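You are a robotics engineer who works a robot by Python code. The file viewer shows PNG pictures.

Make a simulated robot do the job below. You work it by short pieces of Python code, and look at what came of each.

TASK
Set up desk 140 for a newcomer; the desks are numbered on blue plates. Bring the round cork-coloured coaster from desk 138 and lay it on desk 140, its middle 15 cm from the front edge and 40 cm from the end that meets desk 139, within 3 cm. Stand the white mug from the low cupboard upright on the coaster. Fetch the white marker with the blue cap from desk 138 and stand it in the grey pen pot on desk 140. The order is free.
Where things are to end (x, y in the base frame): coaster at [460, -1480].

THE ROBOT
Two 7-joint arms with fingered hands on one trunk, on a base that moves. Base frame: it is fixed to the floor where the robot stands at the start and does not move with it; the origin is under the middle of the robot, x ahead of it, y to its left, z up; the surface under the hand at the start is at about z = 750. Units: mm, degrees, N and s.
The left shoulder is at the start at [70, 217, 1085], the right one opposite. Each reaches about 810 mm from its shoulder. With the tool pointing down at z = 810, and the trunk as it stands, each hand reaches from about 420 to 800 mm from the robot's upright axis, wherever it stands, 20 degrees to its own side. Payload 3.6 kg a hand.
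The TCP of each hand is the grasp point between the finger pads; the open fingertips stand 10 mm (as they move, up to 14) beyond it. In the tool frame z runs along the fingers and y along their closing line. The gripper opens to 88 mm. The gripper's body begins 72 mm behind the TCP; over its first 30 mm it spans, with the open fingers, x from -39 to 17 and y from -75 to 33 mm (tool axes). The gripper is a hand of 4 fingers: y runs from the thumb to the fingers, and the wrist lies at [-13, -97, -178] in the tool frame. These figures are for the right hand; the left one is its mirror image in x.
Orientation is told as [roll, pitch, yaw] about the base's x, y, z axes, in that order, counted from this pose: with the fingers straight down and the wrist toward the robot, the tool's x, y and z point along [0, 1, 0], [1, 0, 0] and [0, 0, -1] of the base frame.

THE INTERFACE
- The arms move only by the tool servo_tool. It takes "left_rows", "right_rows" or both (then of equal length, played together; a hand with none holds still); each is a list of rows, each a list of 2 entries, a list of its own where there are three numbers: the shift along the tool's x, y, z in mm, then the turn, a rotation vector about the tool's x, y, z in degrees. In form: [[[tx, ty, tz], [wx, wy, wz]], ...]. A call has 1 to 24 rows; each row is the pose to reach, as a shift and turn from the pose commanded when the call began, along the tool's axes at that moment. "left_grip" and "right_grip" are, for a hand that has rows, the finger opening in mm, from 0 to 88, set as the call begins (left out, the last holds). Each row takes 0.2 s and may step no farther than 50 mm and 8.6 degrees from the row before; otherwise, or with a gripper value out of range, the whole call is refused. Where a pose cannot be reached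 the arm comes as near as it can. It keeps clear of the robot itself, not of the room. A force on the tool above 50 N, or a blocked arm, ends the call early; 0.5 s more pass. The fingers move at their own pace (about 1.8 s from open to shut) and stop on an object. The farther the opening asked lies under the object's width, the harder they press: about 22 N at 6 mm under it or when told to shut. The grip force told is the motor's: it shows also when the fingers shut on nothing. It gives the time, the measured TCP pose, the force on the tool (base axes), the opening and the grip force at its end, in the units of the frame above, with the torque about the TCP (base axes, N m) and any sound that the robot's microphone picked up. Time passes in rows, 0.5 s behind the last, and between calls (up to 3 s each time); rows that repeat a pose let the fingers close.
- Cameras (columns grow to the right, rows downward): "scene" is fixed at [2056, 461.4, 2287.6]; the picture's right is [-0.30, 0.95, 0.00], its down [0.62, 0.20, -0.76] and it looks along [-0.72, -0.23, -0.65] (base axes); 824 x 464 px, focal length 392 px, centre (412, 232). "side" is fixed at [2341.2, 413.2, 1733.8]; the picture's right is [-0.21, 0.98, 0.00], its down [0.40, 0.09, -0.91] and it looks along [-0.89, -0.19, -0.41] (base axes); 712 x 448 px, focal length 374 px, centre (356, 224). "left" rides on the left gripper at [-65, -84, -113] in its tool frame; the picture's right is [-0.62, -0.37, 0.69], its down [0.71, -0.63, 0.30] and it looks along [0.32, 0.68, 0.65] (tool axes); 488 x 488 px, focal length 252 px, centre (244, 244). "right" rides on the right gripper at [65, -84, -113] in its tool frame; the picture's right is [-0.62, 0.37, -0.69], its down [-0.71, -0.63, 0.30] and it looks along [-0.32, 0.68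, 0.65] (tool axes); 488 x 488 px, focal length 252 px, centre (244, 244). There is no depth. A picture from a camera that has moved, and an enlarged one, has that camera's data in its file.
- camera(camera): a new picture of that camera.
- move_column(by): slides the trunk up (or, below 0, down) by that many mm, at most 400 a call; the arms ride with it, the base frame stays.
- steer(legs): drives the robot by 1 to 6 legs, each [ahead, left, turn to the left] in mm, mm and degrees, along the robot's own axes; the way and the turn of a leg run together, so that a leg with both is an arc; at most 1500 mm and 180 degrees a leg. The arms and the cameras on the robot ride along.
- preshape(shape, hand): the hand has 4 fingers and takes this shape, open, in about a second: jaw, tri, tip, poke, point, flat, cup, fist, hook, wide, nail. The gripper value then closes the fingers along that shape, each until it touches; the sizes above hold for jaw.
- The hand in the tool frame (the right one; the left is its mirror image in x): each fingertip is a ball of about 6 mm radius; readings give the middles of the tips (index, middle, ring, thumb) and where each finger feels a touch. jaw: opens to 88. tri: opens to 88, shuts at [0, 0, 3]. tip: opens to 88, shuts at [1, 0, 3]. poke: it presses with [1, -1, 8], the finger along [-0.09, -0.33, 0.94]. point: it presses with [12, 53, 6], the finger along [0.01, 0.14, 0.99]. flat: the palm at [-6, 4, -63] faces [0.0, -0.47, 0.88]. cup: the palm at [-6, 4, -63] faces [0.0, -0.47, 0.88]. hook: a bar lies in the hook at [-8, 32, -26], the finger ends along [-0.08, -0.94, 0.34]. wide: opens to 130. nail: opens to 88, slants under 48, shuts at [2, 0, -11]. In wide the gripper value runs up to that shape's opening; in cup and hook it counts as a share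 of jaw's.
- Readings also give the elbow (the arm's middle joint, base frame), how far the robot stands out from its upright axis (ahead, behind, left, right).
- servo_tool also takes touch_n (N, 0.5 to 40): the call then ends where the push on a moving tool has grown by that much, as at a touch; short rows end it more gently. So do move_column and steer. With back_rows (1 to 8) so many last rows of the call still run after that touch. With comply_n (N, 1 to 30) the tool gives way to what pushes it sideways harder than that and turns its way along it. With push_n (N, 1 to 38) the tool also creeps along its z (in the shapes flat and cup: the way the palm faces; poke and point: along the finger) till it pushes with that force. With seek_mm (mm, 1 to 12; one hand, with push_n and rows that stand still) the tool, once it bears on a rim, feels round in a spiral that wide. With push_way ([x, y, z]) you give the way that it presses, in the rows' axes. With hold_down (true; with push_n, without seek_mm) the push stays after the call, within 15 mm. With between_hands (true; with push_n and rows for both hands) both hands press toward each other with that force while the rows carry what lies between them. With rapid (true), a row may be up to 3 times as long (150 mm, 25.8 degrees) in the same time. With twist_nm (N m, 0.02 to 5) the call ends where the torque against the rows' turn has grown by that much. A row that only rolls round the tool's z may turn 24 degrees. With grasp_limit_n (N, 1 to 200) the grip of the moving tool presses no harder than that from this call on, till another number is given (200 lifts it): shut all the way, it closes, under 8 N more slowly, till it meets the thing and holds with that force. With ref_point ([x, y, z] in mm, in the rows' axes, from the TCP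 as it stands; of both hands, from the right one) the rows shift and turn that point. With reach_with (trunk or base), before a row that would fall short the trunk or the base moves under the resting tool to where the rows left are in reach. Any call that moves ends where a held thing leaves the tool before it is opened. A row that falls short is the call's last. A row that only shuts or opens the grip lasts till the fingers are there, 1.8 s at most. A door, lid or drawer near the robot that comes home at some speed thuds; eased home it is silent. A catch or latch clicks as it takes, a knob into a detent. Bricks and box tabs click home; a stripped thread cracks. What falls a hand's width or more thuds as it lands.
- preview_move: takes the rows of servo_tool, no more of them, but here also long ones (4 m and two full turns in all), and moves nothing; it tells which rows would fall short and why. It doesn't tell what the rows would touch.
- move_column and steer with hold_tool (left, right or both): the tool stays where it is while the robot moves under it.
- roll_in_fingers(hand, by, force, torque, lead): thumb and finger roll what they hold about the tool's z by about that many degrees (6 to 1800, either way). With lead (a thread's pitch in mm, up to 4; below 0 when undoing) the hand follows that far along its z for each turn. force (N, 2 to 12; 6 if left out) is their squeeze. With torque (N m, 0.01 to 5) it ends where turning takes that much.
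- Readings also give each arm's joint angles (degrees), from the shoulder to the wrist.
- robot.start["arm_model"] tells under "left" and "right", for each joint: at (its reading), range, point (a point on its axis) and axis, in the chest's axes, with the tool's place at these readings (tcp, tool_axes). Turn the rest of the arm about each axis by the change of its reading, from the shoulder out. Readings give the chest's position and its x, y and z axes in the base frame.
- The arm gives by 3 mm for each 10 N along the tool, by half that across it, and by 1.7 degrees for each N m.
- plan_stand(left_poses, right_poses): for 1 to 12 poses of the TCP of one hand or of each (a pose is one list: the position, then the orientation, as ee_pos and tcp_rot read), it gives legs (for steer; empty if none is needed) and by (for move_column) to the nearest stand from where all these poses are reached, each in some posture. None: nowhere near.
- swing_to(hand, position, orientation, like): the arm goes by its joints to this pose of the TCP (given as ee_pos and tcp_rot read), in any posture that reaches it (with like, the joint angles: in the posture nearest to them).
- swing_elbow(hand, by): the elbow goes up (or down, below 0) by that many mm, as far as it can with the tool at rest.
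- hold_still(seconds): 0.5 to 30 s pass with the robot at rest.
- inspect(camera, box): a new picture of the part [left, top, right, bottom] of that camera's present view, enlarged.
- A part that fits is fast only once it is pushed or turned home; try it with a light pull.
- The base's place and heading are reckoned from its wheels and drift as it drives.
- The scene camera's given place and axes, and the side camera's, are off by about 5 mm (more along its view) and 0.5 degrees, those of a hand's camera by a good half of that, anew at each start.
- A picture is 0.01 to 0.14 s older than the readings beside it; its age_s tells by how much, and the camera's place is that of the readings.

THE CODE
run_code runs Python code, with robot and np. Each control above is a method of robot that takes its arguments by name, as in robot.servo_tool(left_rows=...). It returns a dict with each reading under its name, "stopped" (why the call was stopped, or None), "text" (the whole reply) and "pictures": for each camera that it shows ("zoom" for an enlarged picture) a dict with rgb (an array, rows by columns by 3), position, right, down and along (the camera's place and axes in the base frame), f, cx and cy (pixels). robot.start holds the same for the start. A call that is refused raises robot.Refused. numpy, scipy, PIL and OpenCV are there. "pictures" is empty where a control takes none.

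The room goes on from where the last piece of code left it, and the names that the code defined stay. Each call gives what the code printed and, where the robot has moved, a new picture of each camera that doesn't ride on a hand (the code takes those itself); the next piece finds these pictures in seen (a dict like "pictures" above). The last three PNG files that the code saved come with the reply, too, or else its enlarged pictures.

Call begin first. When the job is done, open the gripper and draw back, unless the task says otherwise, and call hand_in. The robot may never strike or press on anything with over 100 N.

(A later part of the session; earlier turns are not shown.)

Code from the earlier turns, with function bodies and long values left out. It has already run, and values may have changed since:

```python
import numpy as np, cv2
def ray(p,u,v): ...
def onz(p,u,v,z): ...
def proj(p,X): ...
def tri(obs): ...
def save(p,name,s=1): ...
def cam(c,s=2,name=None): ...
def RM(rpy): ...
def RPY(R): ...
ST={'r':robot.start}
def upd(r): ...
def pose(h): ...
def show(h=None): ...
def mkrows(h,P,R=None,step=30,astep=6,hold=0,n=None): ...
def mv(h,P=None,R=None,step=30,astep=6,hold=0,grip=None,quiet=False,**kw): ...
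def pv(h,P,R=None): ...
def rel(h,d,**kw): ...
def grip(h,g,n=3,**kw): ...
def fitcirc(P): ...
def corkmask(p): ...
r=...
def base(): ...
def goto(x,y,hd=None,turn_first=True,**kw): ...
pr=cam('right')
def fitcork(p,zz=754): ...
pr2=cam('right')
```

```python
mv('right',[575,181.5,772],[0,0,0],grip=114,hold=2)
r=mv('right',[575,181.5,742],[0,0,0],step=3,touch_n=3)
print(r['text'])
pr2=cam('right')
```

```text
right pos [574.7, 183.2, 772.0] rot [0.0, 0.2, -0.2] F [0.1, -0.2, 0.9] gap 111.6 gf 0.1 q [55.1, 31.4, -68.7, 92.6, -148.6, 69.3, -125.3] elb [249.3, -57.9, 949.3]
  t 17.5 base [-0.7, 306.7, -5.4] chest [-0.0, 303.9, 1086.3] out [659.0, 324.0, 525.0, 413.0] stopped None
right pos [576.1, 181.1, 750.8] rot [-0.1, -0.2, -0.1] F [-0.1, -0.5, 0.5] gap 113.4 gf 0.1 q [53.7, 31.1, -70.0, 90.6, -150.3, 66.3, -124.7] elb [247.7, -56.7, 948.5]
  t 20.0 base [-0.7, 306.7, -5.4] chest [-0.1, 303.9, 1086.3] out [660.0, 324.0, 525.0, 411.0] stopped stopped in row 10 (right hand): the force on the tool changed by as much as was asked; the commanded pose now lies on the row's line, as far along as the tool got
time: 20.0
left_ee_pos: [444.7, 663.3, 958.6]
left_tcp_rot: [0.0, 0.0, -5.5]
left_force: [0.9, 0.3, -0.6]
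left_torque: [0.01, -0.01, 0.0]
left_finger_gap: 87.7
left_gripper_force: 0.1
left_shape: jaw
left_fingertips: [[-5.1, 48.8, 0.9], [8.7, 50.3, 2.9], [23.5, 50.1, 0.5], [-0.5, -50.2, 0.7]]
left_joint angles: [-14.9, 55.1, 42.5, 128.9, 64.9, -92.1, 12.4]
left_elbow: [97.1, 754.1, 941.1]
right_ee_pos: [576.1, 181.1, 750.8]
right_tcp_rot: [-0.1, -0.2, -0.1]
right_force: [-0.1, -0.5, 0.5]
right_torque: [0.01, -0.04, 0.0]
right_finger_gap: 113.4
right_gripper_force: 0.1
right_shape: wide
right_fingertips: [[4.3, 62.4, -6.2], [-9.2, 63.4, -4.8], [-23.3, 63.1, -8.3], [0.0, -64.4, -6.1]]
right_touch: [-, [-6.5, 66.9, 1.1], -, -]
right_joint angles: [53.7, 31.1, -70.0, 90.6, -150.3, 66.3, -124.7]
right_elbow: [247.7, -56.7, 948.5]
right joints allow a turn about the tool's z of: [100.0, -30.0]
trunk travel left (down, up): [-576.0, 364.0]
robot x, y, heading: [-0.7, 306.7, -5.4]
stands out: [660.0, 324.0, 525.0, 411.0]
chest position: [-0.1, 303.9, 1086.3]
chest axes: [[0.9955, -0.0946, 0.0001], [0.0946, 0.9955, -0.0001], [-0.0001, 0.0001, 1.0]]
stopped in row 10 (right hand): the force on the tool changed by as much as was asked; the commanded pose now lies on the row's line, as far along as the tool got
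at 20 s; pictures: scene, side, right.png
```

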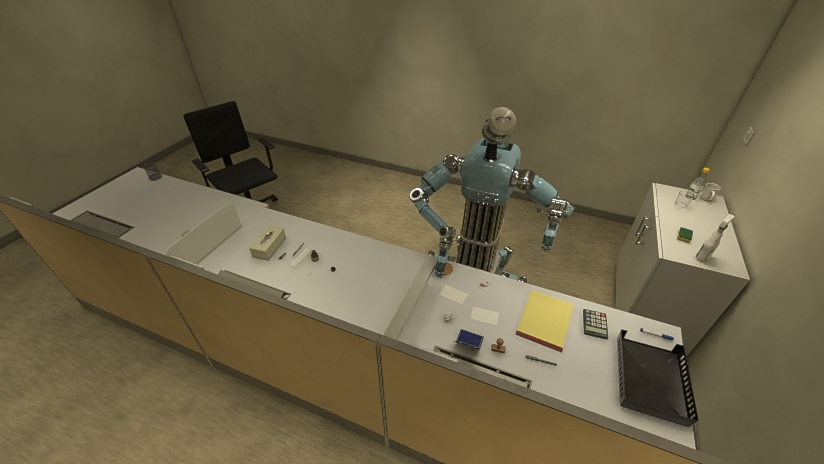

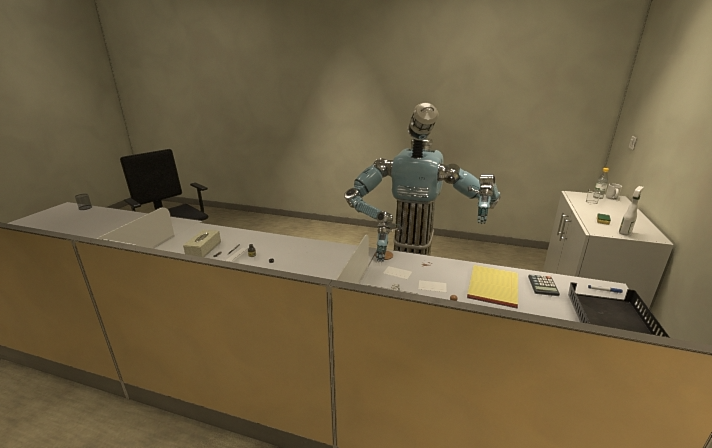

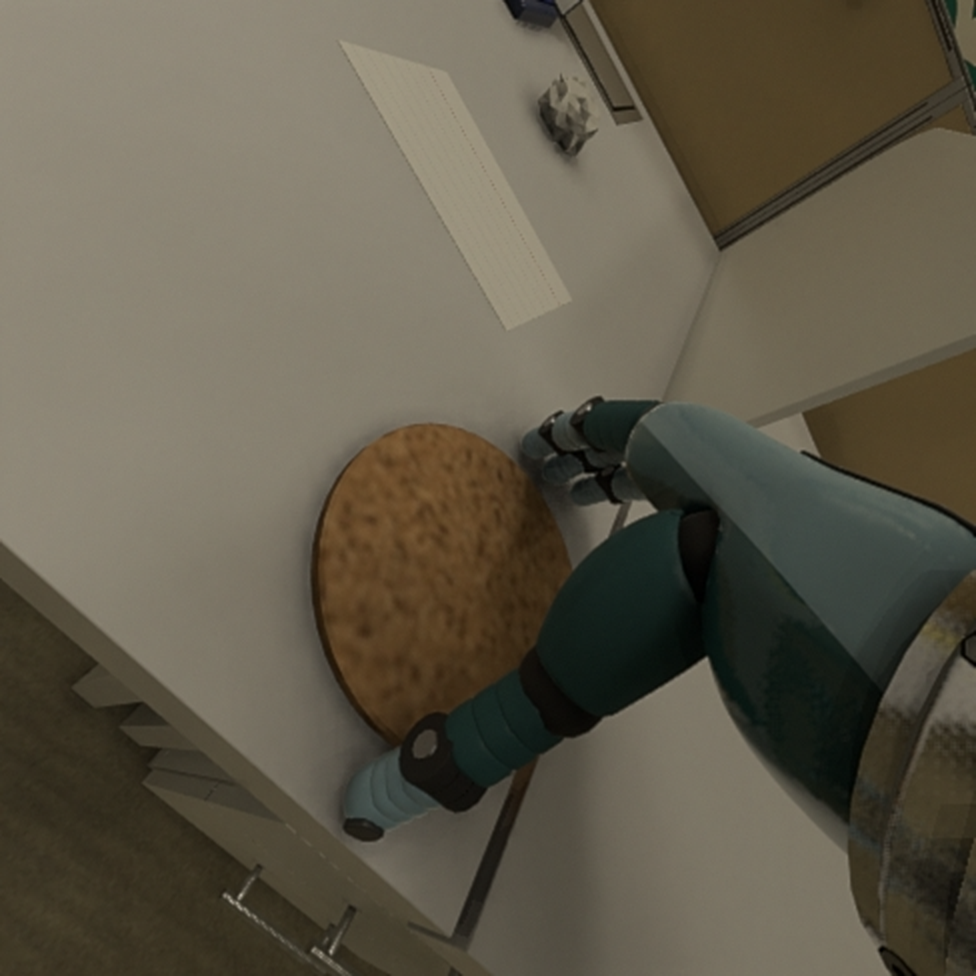

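```python
Z=[[0,0,0],[0,0,0]]
def tips(h):
    r=ST['r'];print(r[h+'_fingertips'],r.get(h+'_touch'))
r=upd(robot.servo_tool(right_rows=[Z]*8,right_grip=106,push_n=4,grasp_limit_n=6));show('right');tips('right')
r=upd(robot.servo_tool(right_rows=[Z]*10,right_grip=88,push_n=4,grasp_limit_n=6));show('right');tips('right')
pr2=cam('right')
```

```text
right pos [575.4, 180.9, 753.3] rot [-0.1, -0.4, 0.0] F [-0.2, -0.1, 4.3] gap 105.8 gf 0.2 q [53.8, 31.1, -70.0, 90.8, -150.3, 66.3, -124.7] elb [247.4, -58.0, 945.0]
  t 22.4 base [-0.7, 306.7, -5.4] chest [-0.5, 303.9, 1086.3] out [657.0, 324.0, 525.0, 411.0] stopped None
[[4.8, 58.2, -2.5], [-8.4, 59.7, -3.6], [-22.8, 58.3, -5.1], [-0.4, -59.0, -3.0]] [None, [-8.2, 63.5, 2.6], None, [0.0, -58.8, 1.8]]
right pos [575.6, 179.6, 756.2] rot [0.0, -0.7, 0.0] F [0.4, -0.5, 4.5] gap 96.7 gf 6.5 q [54.0, 31.3, -69.9, 91.1, -150.3, 66.4, -124.7] elb [245.4, -60.0, 946.1]
  t 24.9 base [-0.7, 306.7, -5.4] chest [-0.8, 304.4, 1085.8] out [653.0, 324.0, 525.0, 412.0] stopped None
[[5.2, 53.6, -0.2], [-8.9, 54.7, -0.3], [-23.2, 49.1, 0.5], [0.3, -52.9, -1.4]] [[5.0, 49.7, 1.6], [-7.7, 57.7, 6.6], [-21.0, 44.9, 1.2], [0.1, -48.8, 0.4]]
at 25 s; pictures: scene, side, right.png
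```

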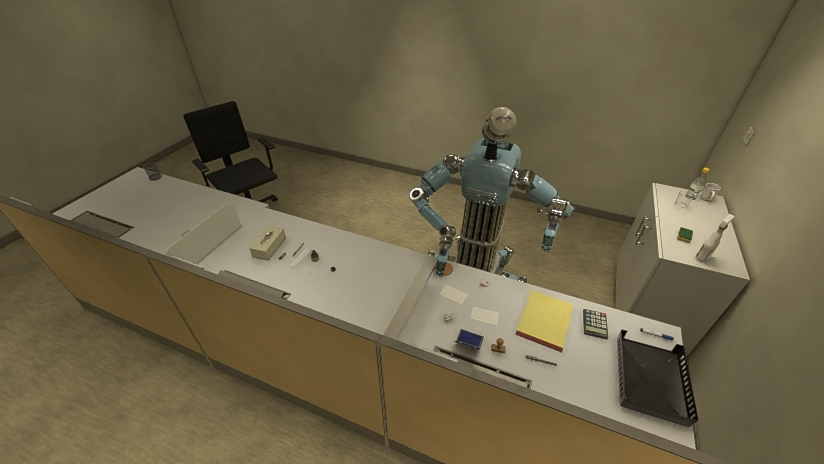

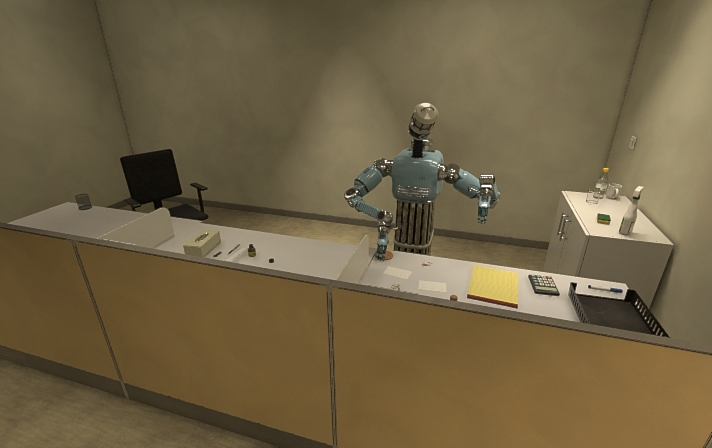

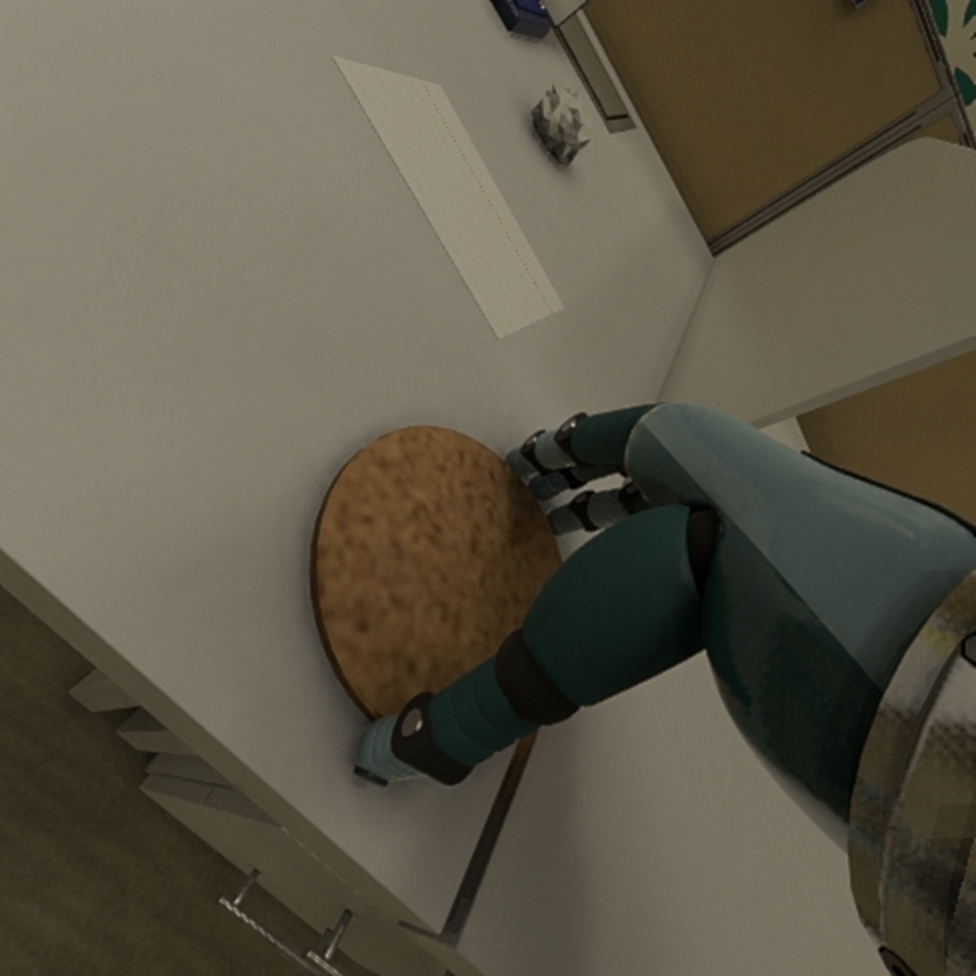

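```python
r=rel('right',[0,0,16],step=3,hold=2);tips('right')
r=upd(robot.hold_still(seconds=3));show('right');tips('right')
pr2=cam('right')
z=robot.inspect(camera='side',box=[350,220,430,275])['pictures']['zoom'];save(z,'z.png')
```

```text
right pos [575.5, 179.9, 768.2] rot [-0.1, -0.2, -0.1] F [0.4, 1.5, 0.4] gap 88.9 gf 0.0 q [55.2, 31.7, -69.4, 92.4, -148.6, 68.4, -125.1] elb [248.8, -58.9, 954.4]
  t 26.7 base [-0.7, 306.7, -5.4] chest [-0.3, 304.2, 1085.8] out [648.0, 324.0, 525.0, 414.0] stopped stopped in row 8 (right hand): the held thing left the tool; the commanded pose is now the measured one
[[4.3, 48.6, 2.9], [-9.0, 50.4, 3.0], [-22.8, 49.5, 0.8], [0.4, -50.0, 1.3]] None
right pos [575.6, 179.9, 768.0] rot [-0.1, -0.2, -0.1] F [0.2, -0.3, -0.4] gap 88.9 gf 0.2 q [55.2, 31.7, -69.4, 92.4, -148.6, 68.4, -125.1] elb [248.8, -58.9, 954.4]
  t 29.7 base [-0.7, 306.7, -5.4] chest [0.4, 303.4, 1085.7] out [649.0, 324.0, 525.0, 414.0] stopped None
[[4.3, 48.6, 2.9], [-9.0, 50.4, 3.0], [-22.8, 49.5, 0.8], [0.4, -50.0, 1.3]] None
at 30 s; pictures: scene, side, right.png, z.png
```

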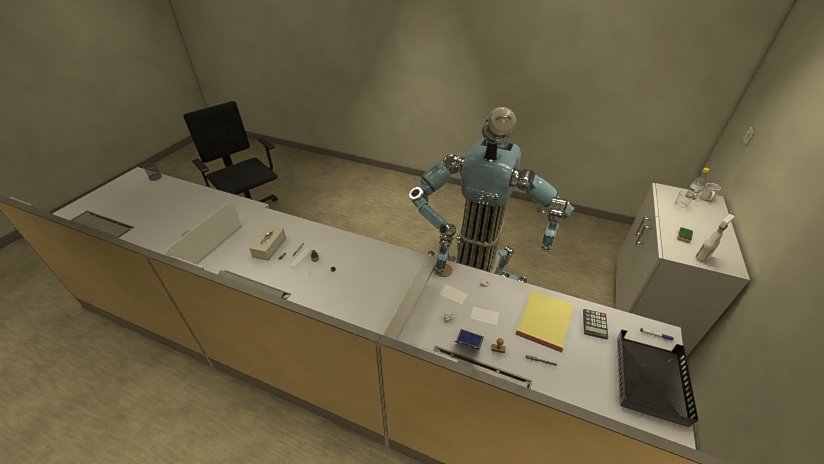

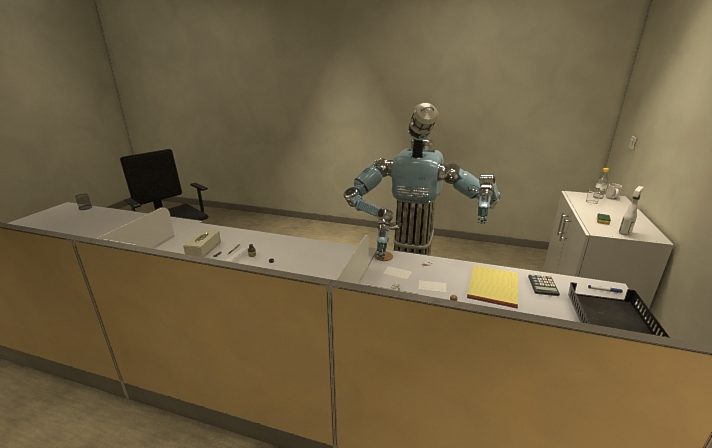

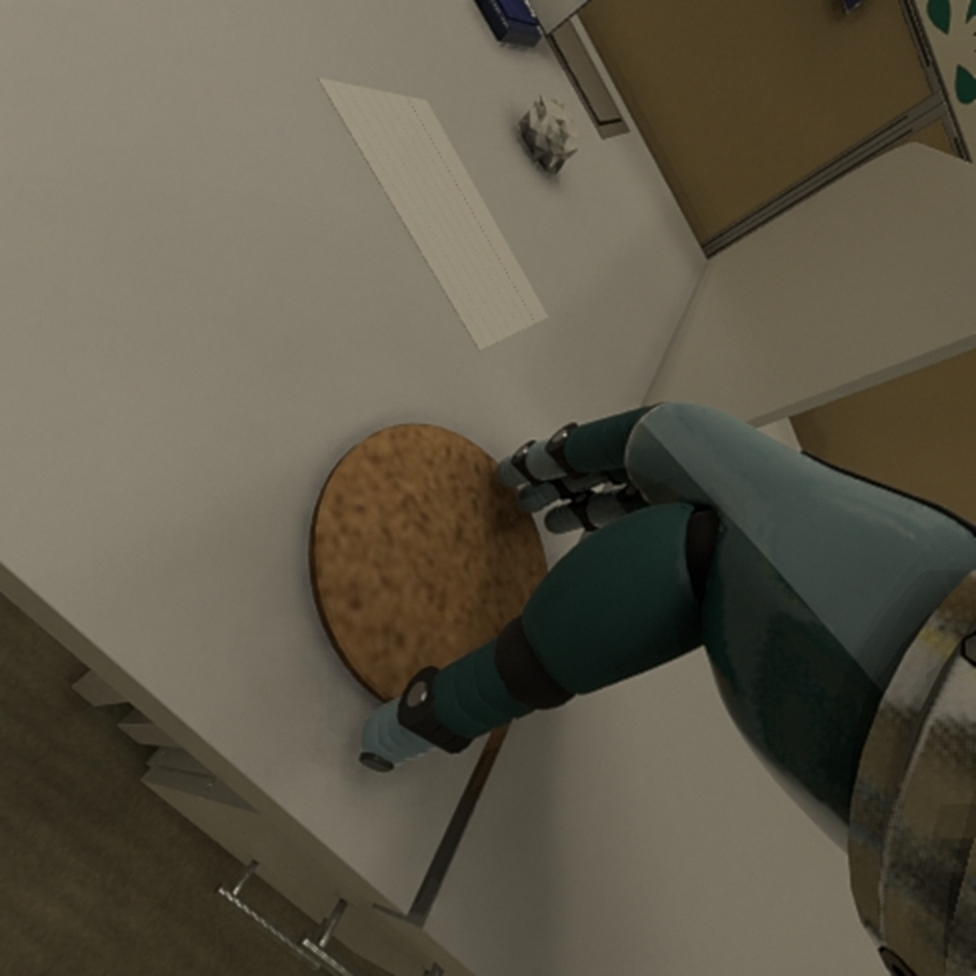

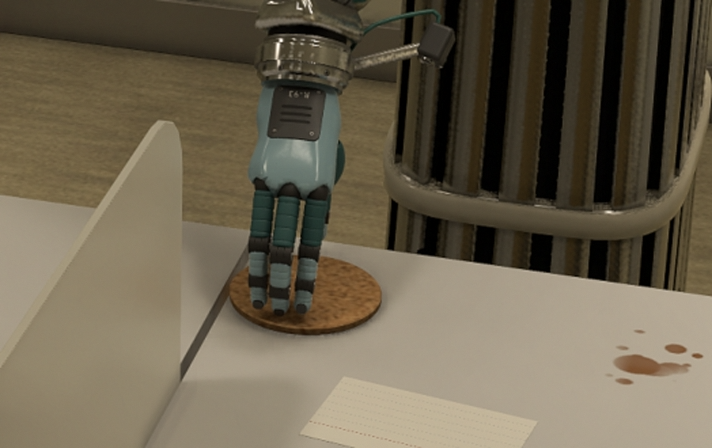

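```python
mv('right',[575,190,815],[0,0,0],grip=114,hold=1)
pr2=cam('right');print(fitcork(pr2))
def RA(z,y):
    z=np.array(z,float);z/=np.linalg.norm(z);y=np.array(y,float);y-=z*(y@z);y/=np.linalg.norm(y);return np.c_[np.cross(y,z),y,z]
def ps(h,poses):
    r=robot.plan_stand(**{h+'_poses':[list(map(float,p))+list(map(float,RPY(R) if np.ndim(R)==2 else R)) for p,R in poses]});print(r['text']);return r
for yaw in [-5,20,40]:
  for s in [1,-1]:
    a=np.radians(yaw);R=RA([np.cos(a),np.sin(a),0],[0,0,s]);print(yaw,s,RPY(R))
    ps('right',[([495,230,752],R),([440,230,752],R)])
```

```text
right pos [576.4, 189.7, 814.9] rot [-0.1, -0.2, -0.1] F [1.0, -0.2, -0.9] gap 112.9 gf 0.0 q [59.3, 31.2, -67.8, 95.2, -145.1, 74.1, -125.7] elb [258.4, -59.4, 968.2]
  t 30.7 base [-0.7, 306.7, -5.4] chest [0.6, 303.2, 1085.7] out [659.0, 324.0, 525.0, 412.0] stopped None
(array([587.2, 179. ]), np.float64(48.51794517105906), np.float64(0.5943714802375434))
solution.py:74: UserWarning: Gimbal lock detected. Setting third angle to zero since it is not possible to uniquely determine all angles.
-5 1 [ -5. -90.   0.]
code11:11: UserWarning: Gimbal lock detected. Setting third angle to zero since it is not possible to uniquely determine all angles.
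  ps('right',[([495,230,752],R),([440,230,752],R)])
legs: []
by: -100.0
-5 -1 [-175.   90.    0.]
legs: []
by: 0.0
20 1 [ 20. -90.   0.]
legs: []
by: -100.0
20 -1 [160.  90.   0.]
legs: []
by: 0.0
40 1 [ 40. -90.   0.]
legs: []
by: -100.0
40 -1 [140.  90.   0.]
legs: []
by: 0.0
at 31 s; pictures: scene, side, right.png
```

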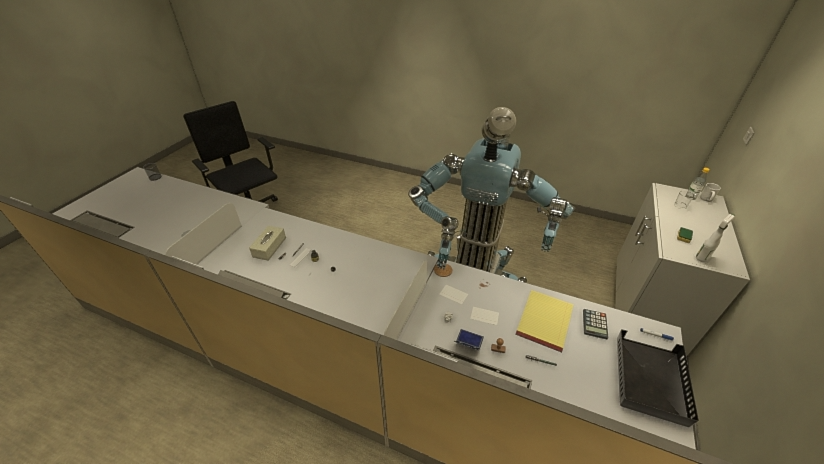

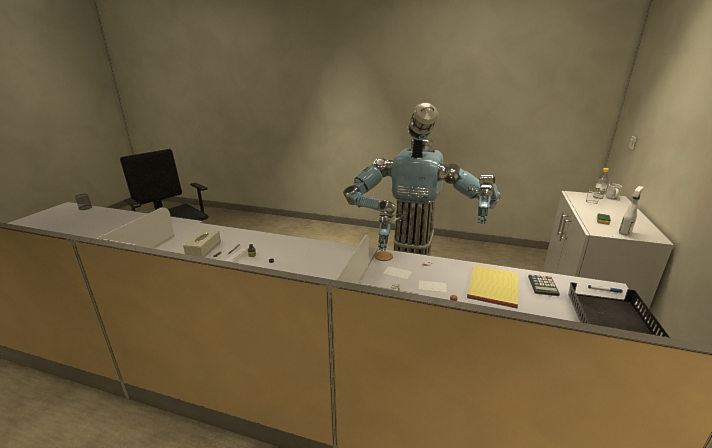

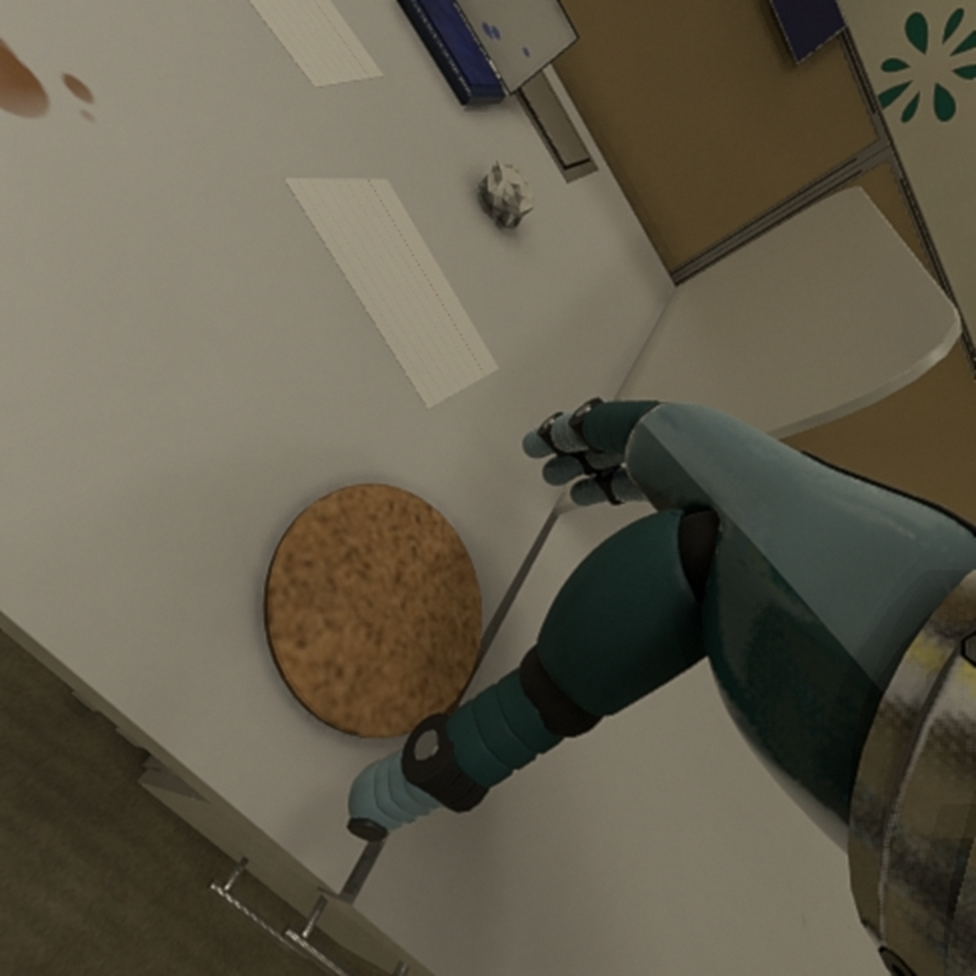

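```python
import warnings;warnings.filterwarnings('ignore')
upd(robot.preshape(shape='jaw',hand='right'))
mv('right',[603,186,785],[0,0,0],grip=22,hold=5,grasp_limit_n=200);tips('right')
r=mv('right',[603,186,755],[0,0,0],step=3,touch_n=3);tips('right')
def slide(h,d,push=4,step=5,**kw):
    p0,Rc=pose(h);d=np.array(d,float);n=int(np.ceil(np.linalg.norm(d)/step));t=Rc.T@d
    rows=[Z]*2+[[list(map(float,t*(i+1)/n)),[0,0,0]] for i in range(n)];rows+=[rows[-1]]
    r=upd(robot.servo_tool(**{h+'_rows':rows},push_n=push,**kw));show(h);tips(h);return r
pa=cam('right',name='a.png');print(fitcork(pa))
slide('right',[-15,30,0])
pb=cam('right',name='b.png');print(fitcork(pb))
```

```text
right pos [600.1, 186.4, 785.4] rot [0.3, 0.6, -0.1] F [0.3, 0.6, -0.2] gap 22.5 gf 0.0 q [59.0, 27.9, -68.9, 86.0, -145.2, 68.4, -128.3] elb [266.0, -46.5, 961.2]
  t 33.4 base [-0.7, 306.7, -5.4] chest [0.5, 303.4, 1085.7] out [658.0, 324.0, 525.0, 398.0] stopped None
[[4.8, 16.7, 2.3], [-9.0, 17.5, 2.9], [-23.3, 17.1, -0.2], [-0.1, -17.5, 1.4]] None
right pos [602.2, 185.5, 766.9] rot [0.0, 0.2, 0.2] F [0.4, 0.7, 0.0] gap 23.1 gf 0.0 q [57.8, 27.3, -70.3, 83.9, -146.8, 65.5, -127.9] elb [261.9, -42.6, 955.4]
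  t 35.9 base [-0.7, 306.7, -5.4] chest [0.2, 303.4, 1085.7] out [660.0, 324.0, 525.0, 395.0] stopped stopped in row 10 (right hand): the force on the tool changed by as much as was asked; the commanded pose now lies on the row's line, as far along as the tool got
[[6.4, 17.3, 3.3], [-9.0, 17.5, 2.9], [-23.3, 17.1, -0.2], [0.0, -17.5, 2.2]] None
(array([581.5, 184.8]), np.float64(39.93509552511248), np.float64(13.469573179333594))
right pos [587.5, 216.0, 766.7] rot [0.0, -0.3, 0.0] F [0.9, -1.1, 4.0] gap 22.4 gf 0.1 q [57.4, 25.0, -71.7, 86.3, -149.6, 68.3, -123.6] elb [266.2, -32.3, 952.7]
  t 38.1 base [-0.7, 306.7, -5.4] chest [0.1, 303.5, 1085.7] out [643.0, 324.0, 525.0, 383.0] stopped None
[[4.5, 17.4, 3.1], [-9.0, 17.5, 2.9], [-23.3, 17.1, -0.2], [0.5, -17.9, 3.4]] [None, None, None, [4.6, -21.2, 10.5]]
(array([583.6, 183.7]), np.float64(39.69732392828007), np.float64(7.918962608411914))
at 38 s; pictures: scene, side, a.png, b.png
```

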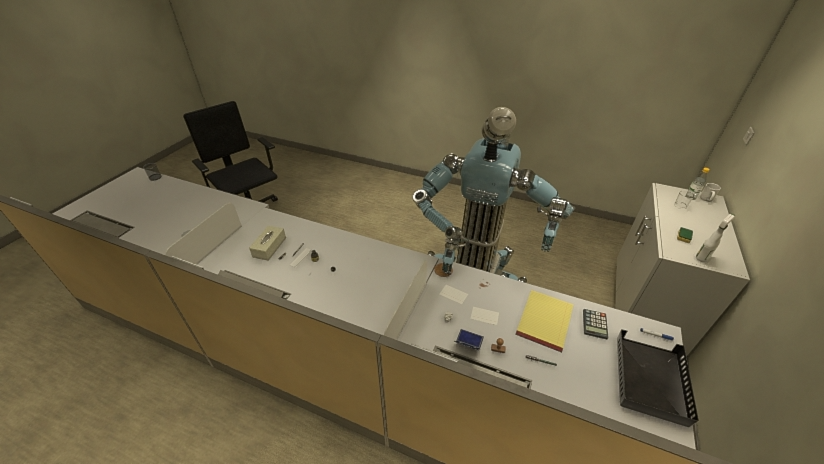

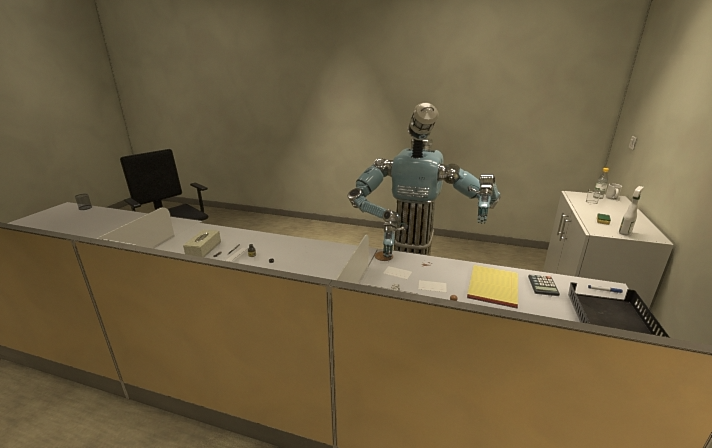

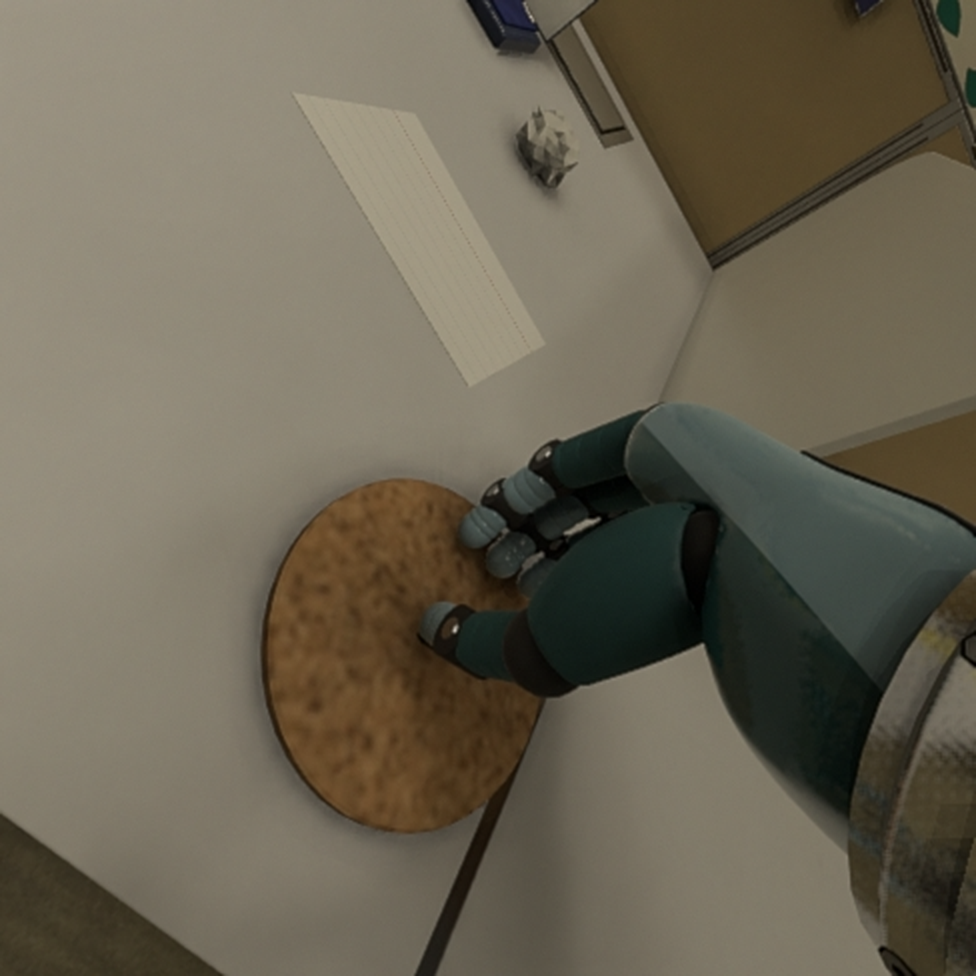

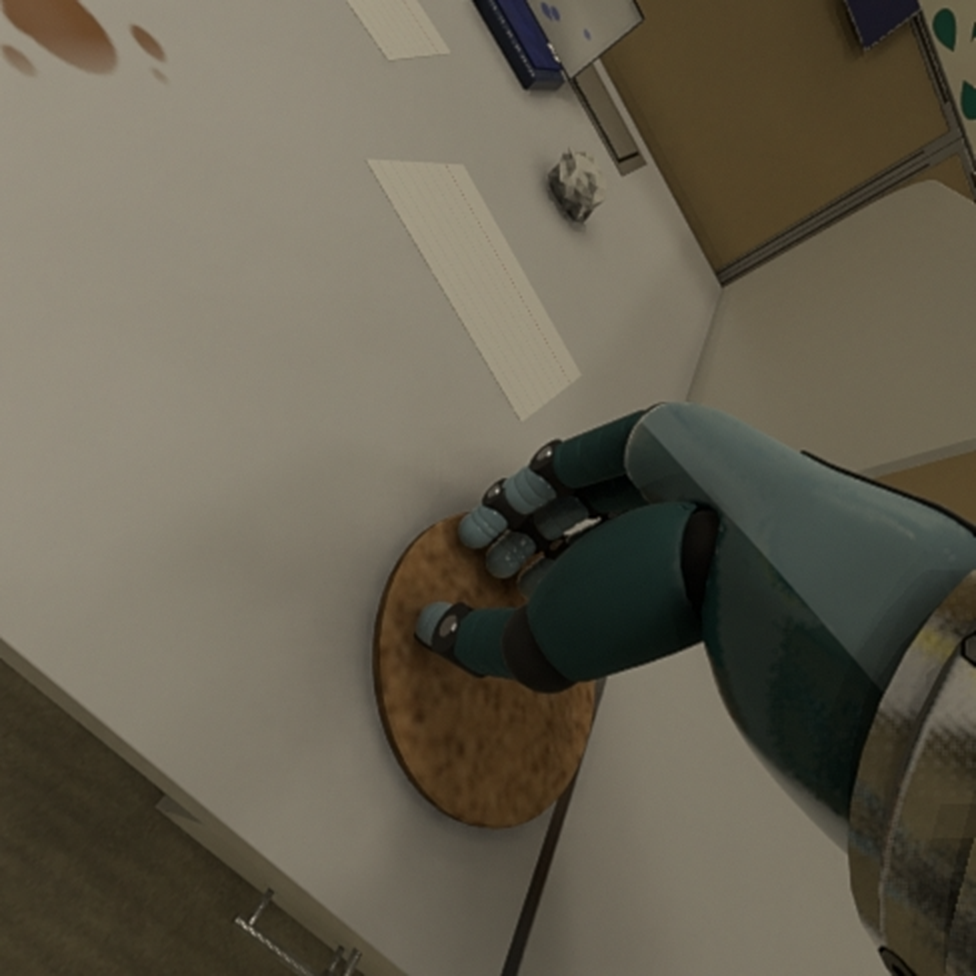

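```python
mv('right',[587,186,800],[0,0,0])
upd(robot.preshape(shape='wide',hand='right'))
grip('right',114)
pa=cam('right',name='a.png');c,rr,e=fitcork(pa);print(c,rr,e)
if e<1.5:
    mv('right',[c[0],c[1]+3,770],[0,0,0],hold=1)
    r=mv('right',[c[0],c[1]+3,745],[0,0,0],step=3,touch_n=3);tips('right')
    r=upd(robot.servo_tool(right_rows=[Z]*8,right_grip=103,push_n=2,grasp_limit_n=3));show('right');tips('right')
    pb=cam('right',name='b.png')
```

```text
right pos [586.4, 187.0, 794.6] rot [0.0, 0.1, 0.3] F [-0.3, 0.4, -1.0] gap 22.6 gf 0.0 q [59.3, 30.4, -69.6, 91.0, -145.2, 70.1, -126.4] elb [257.6, -56.5, 967.4]
  t 39.1 base [-0.7, 306.7, -5.4] chest [0.7, 303.8, 1085.7] out [645.0, 324.0, 526.0, 408.0] stopped None
right pos [586.0, 185.0, 794.8] rot [0.0, 0.1, 0.2] F [1.1, 0.7, 1.3] gap 114.5 gf 0.1 q [59.3, 30.5, -69.6, 90.9, -145.1, 70.1, -126.5] elb [259.8, -55.0, 964.7]
  t 41.7 base [-0.7, 306.7, -5.4] chest [0.5, 303.4, 1085.7] out [671.0, 324.0, 525.0, 409.0] stopped None
[586.8 185.7] 47.23748770386341 2.83783641046594
at 42 s; pictures: scene, side, a.png
```

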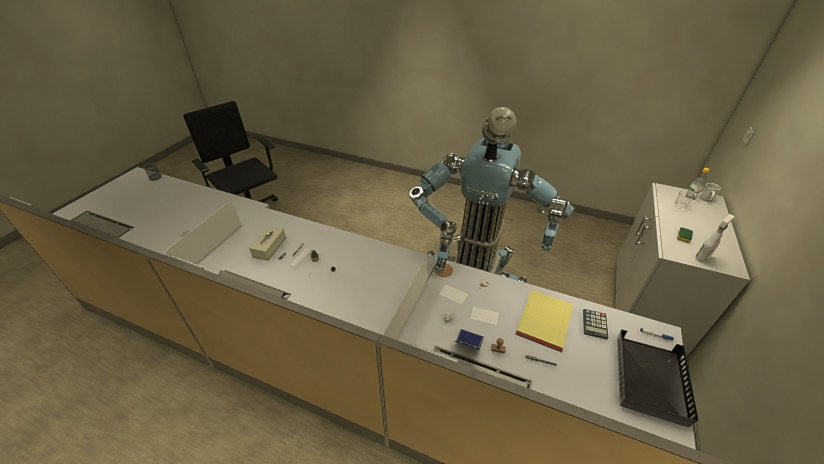

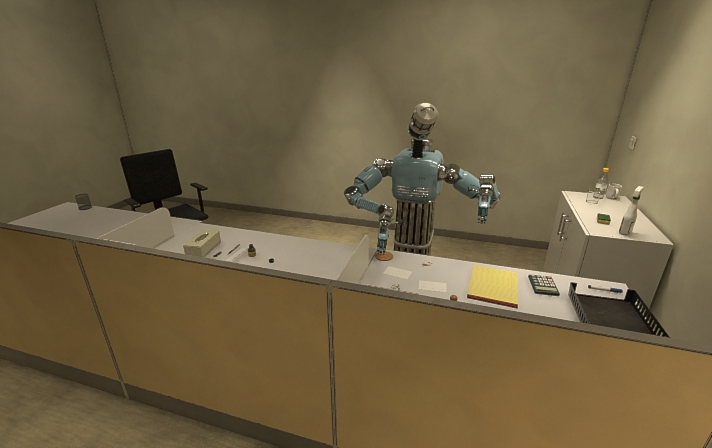

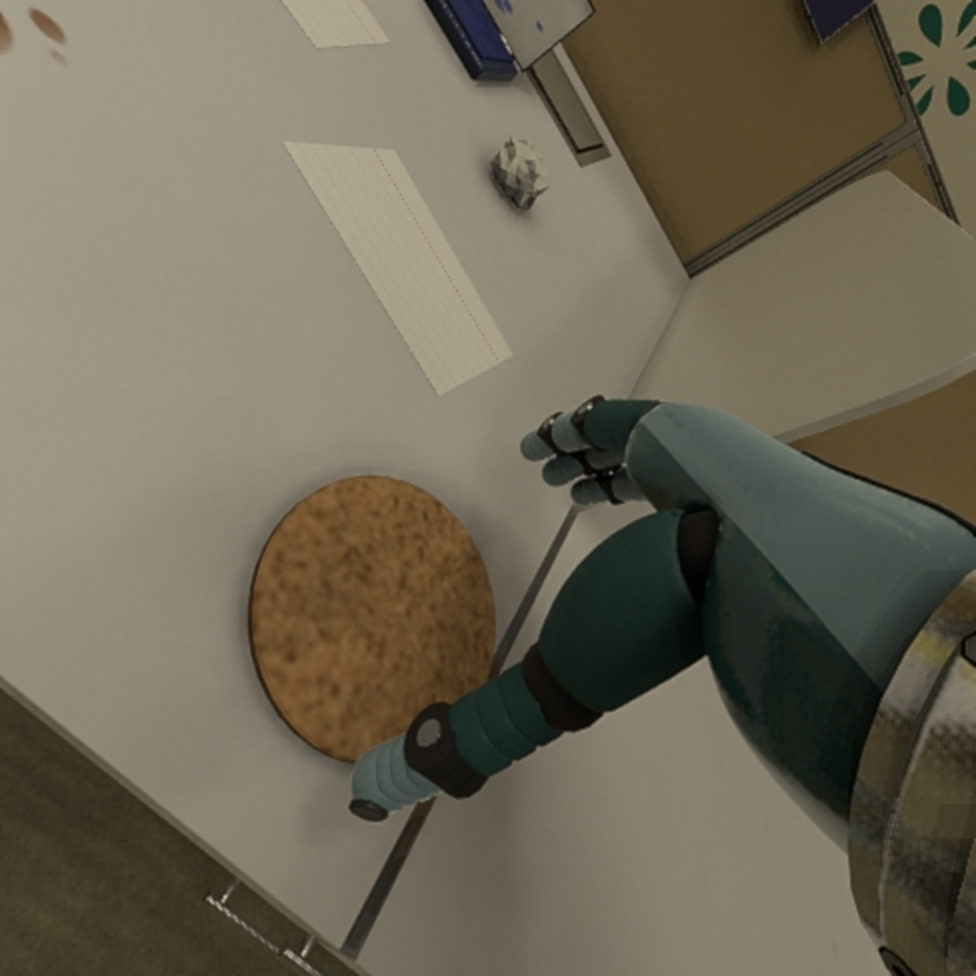

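```python
def ransac(P,r0,tol=1.0,dr=4):
    P=np.array(P)[:,:2];rng=np.random.default_rng(0);best=None
    for i in range(600):
        try:c,r,_=fitcirc(P[rng.choice(len(P),3,replace=False)])
        except Exception:continue
        if not abs(r-r0)<dr:continue
        inl=np.abs(np.linalg.norm(P-c,axis=1)-r)<tol
        if best is None or inl.sum()>best.sum():best=inl
    c,r,e=fitcirc(P[best]);return c,round(float(r),1),round(float(best.mean()),2)
def fitcork(p,zz=755):
    m=corkmask(p);m=cv2.morphologyEx(m,cv2.MORPH_CLOSE,np.ones((5,5),np.uint8))
    cs,_=cv2.findContours(m,cv2.RETR_EXTERNAL,cv2.CHAIN_APPROX_NONE);c=max(cs,key=cv2.contourArea)[:,0]
    return ransac([onz(p,u,v,zz) for u,v in c],48.5)
c,rr,e=fitcork(pa);print(c,rr,e)
R=RM([0,0,-18]);P=np.r_[c,770]+R[:,0]*6
mv('right',P+[0,0,15],R,hold=1)
mv('right',P,R,hold=1)
r=mv('right',P-[0,0,25],R,step=3,touch_n=3);tips('right')
r=upd(robot.servo_tool(right_rows=[Z]*8,right_grip=104,push_n=2,grasp_limit_n=3));show('right');tips('right')
pa=cam('right',name='a.png');print(fitcork(pa))
slide('right',-R[:,1]*35,push=2,step=3)
pb=cam('right',name='b.png');print(fitcork(pb))
```

```text
[585.  183.9] 48.3 0.82
right pos [587.4, 190.0, 785.0] rot [-0.3, -0.1, -18.0] F [-0.8, 0.5, 0.0] gap 114.6 gf 0.1 q [60.8, 24.8, -73.2, 87.1, -151.8, 80.1, -107.2] elb [275.1, -29.1, 966.6]
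  t 43.0 base [-0.7, 306.7, -5.4] chest [1.0, 303.9, 1086.8] out [668.0, 324.0, 525.0, 381.0] stopped None
right pos [588.0, 189.3, 769.2] rot [0.1, 0.1, -17.9] F [-0.8, -0.1, -0.1] gap 114.4 gf 0.0 q [59.6, 24.7, -74.0, 85.8, -152.6, 77.9, -106.5] elb [270.6, -31.7, 957.4]
  t 43.9 base [-0.7, 306.7, -5.4] chest [0.8, 304.0, 1086.8] out [668.0, 324.0, 525.0, 380.0] stopped None
right pos [584.3, 191.8, 751.8] rot [0.0, -0.1, -18.1] F [-0.7, -0.3, 1.1] gap 114.3 gf 0.2 q [61.1, 24.6, -78.7, 84.5, -151.8, 75.3, -103.3] elb [274.2, -29.3, 962.6]
  t 46.5 base [-0.7, 306.7, -5.4] chest [0.2, 304.0, 1086.9] out [666.0, 324.0, 525.0, 377.0] stopped stopped in row 9 (right hand): the force on the tool changed by as much as was asked; the commanded pose now lies on the row's line, as far along as the tool got
[[4.1, 62.1, -6.6], [-8.9, 64.2, -4.7], [-23.0, 62.7, -7.8], [0.3, -62.9, -6.6]] [None, [-7.9, 67.8, 0.6], None, None]
right pos [586.5, 190.0, 753.0] rot [0.1, 0.0, -17.9] F [0.2, -0.3, 2.5] gap 108.6 gf 3.1 q [61.2, 24.7, -78.6, 84.5, -151.6, 75.3, -103.5] elb [271.6, -32.9, 965.0]
  t 48.4 base [-0.7, 306.7, -5.4] chest [0.2, 304.1, 1086.9] out [665.0, 324.0, 525.0, 378.0] stopped None
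[[4.9, 57.5, -3.5], [-8.8, 60.6, -3.8], [-22.8, 58.9, -5.2], [0.5, -57.8, -3.1]] [None, [-9.1, 64.7, 2.2], None, [-0.1, -58.1, 2.2]]
(array([586. , 184.1]), 46.9, 0.53)
right pos [552.9, 201.3, 753.1] rot [0.1, 0.0, -17.9] F [0.4, -1.1, 0.7] gap 107.2 gf 3.1 q [59.9, 27.3, -79.7, 92.9, -153.2, 79.5, -99.2] elb [263.4, -39.0, 960.1]
  t 51.9 base [-0.7, 306.7, -5.4] chest [0.5, 304.0, 1086.9] out [629.0, 324.0, 525.0, 387.0] stopped stopped in row 15 (right hand): the held thing left the tool; the commanded pose is now the measured one
[[5.3, 57.4, -3.5], [-8.7, 60.2, -3.3], [-22.8, 58.9, -5.2], [0.3, -55.6, -2.3]] [None, [-7.9, 63.1, 2.8], None, None]
(array([554.8, 190.3]), 45.6, 0.51)
at 52 s; pictures: scene, side, a.png, b.png
```

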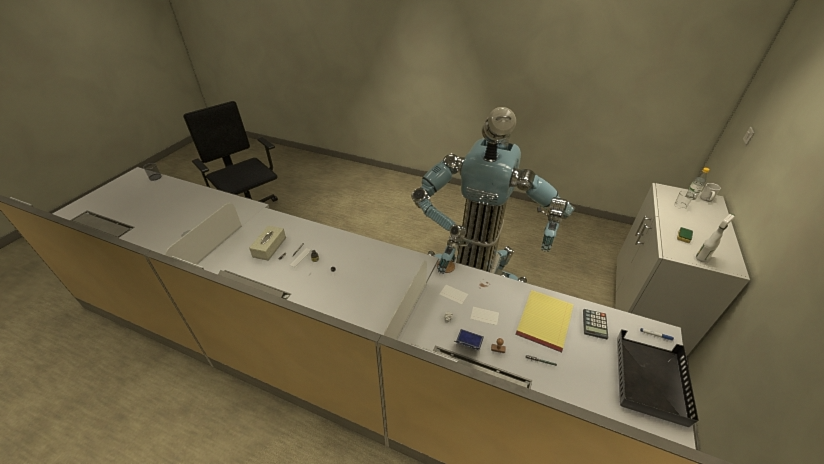

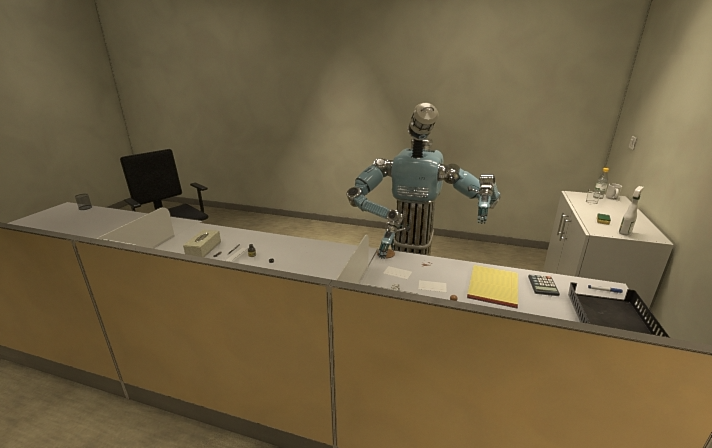

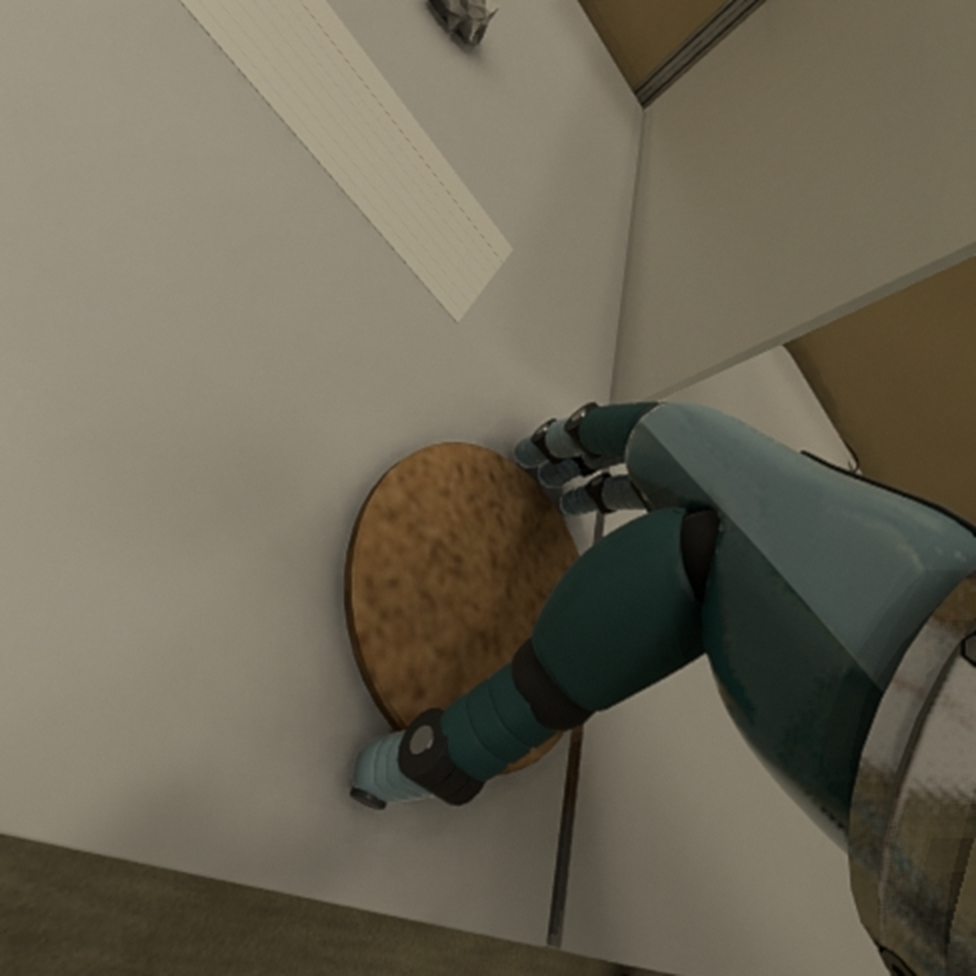

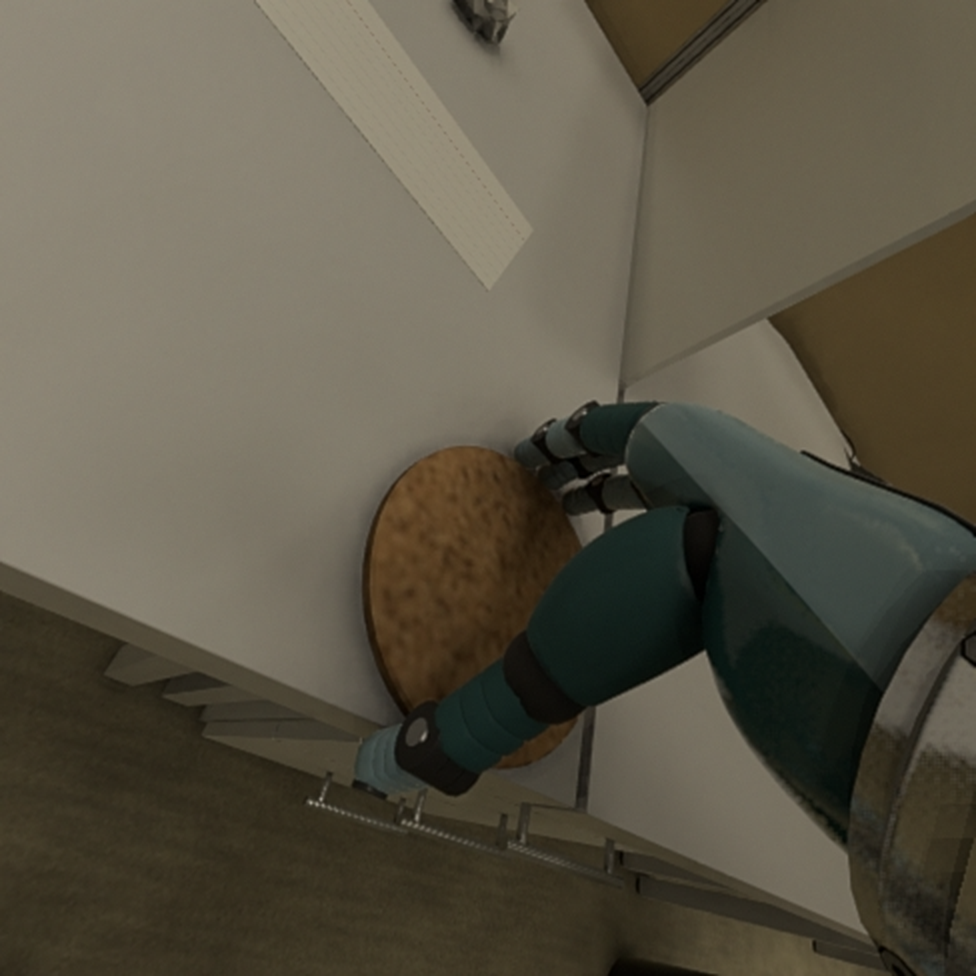

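```python
slide('right',np.array([-0.98,0.19,0])*26,push=2,step=3,right_grip=110)
mv('right',pose('right')[0]+[2,0,12],None,step=4)
mv('right',[525,215,830],[0,0,-5],grip=120)
pa=cam('right',name='a.png');print(fitcork(pa))
```

```text
right pos [528.6, 207.0, 751.8] rot [0.1, -0.3, -17.9] F [1.0, -1.4, 2.3] gap 109.2 gf 0.1 q [58.8, 29.2, -80.8, 98.7, -154.7, 82.2, -96.1] elb [260.6, -46.2, 958.7]
  t 54.6 base [-0.7, 306.7, -5.4] chest [0.3, 304.0, 1086.9] out [605.0, 324.0, 525.0, 393.0] stopped None
[[4.8, 61.1, -3.8], [-8.7, 60.2, -3.3], [-23.4, 60.3, -6.8], [1.0, -61.2, -4.0]] [None, [-7.6, 63.1, 3.0], None, None]
right pos [531.0, 205.4, 763.2] rot [0.2, 0.1, -17.8] F [0.3, -1.0, -0.5] gap 108.7 gf 0.1 q [59.8, 29.3, -80.0, 99.2, -153.1, 83.1, -97.0] elb [261.3, -52.7, 959.7]
  t 55.9 base [-0.7, 306.7, -5.4] chest [0.5, 304.0, 1086.9] out [607.0, 324.0, 525.0, 394.0] stopped None
right pos [523.0, 213.8, 831.8] rot [-0.1, -0.2, -5.2] F [-0.2, 0.0, -0.4] gap 120.2 gf 0.0 q [65.9, 33.6, -77.0, 107.2, -144.4, 82.3, -109.0] elb [262.5, -71.1, 988.5]
  t 56.9 base [-0.7, 306.7, -5.4] chest [0.3, 304.1, 1086.9] out [606.0, 324.0, 525.0, 412.0] stopped None
(array([529.4, 196. ]), 48.7, 0.84)
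at 57 s; pictures: scene, side, a.png
```

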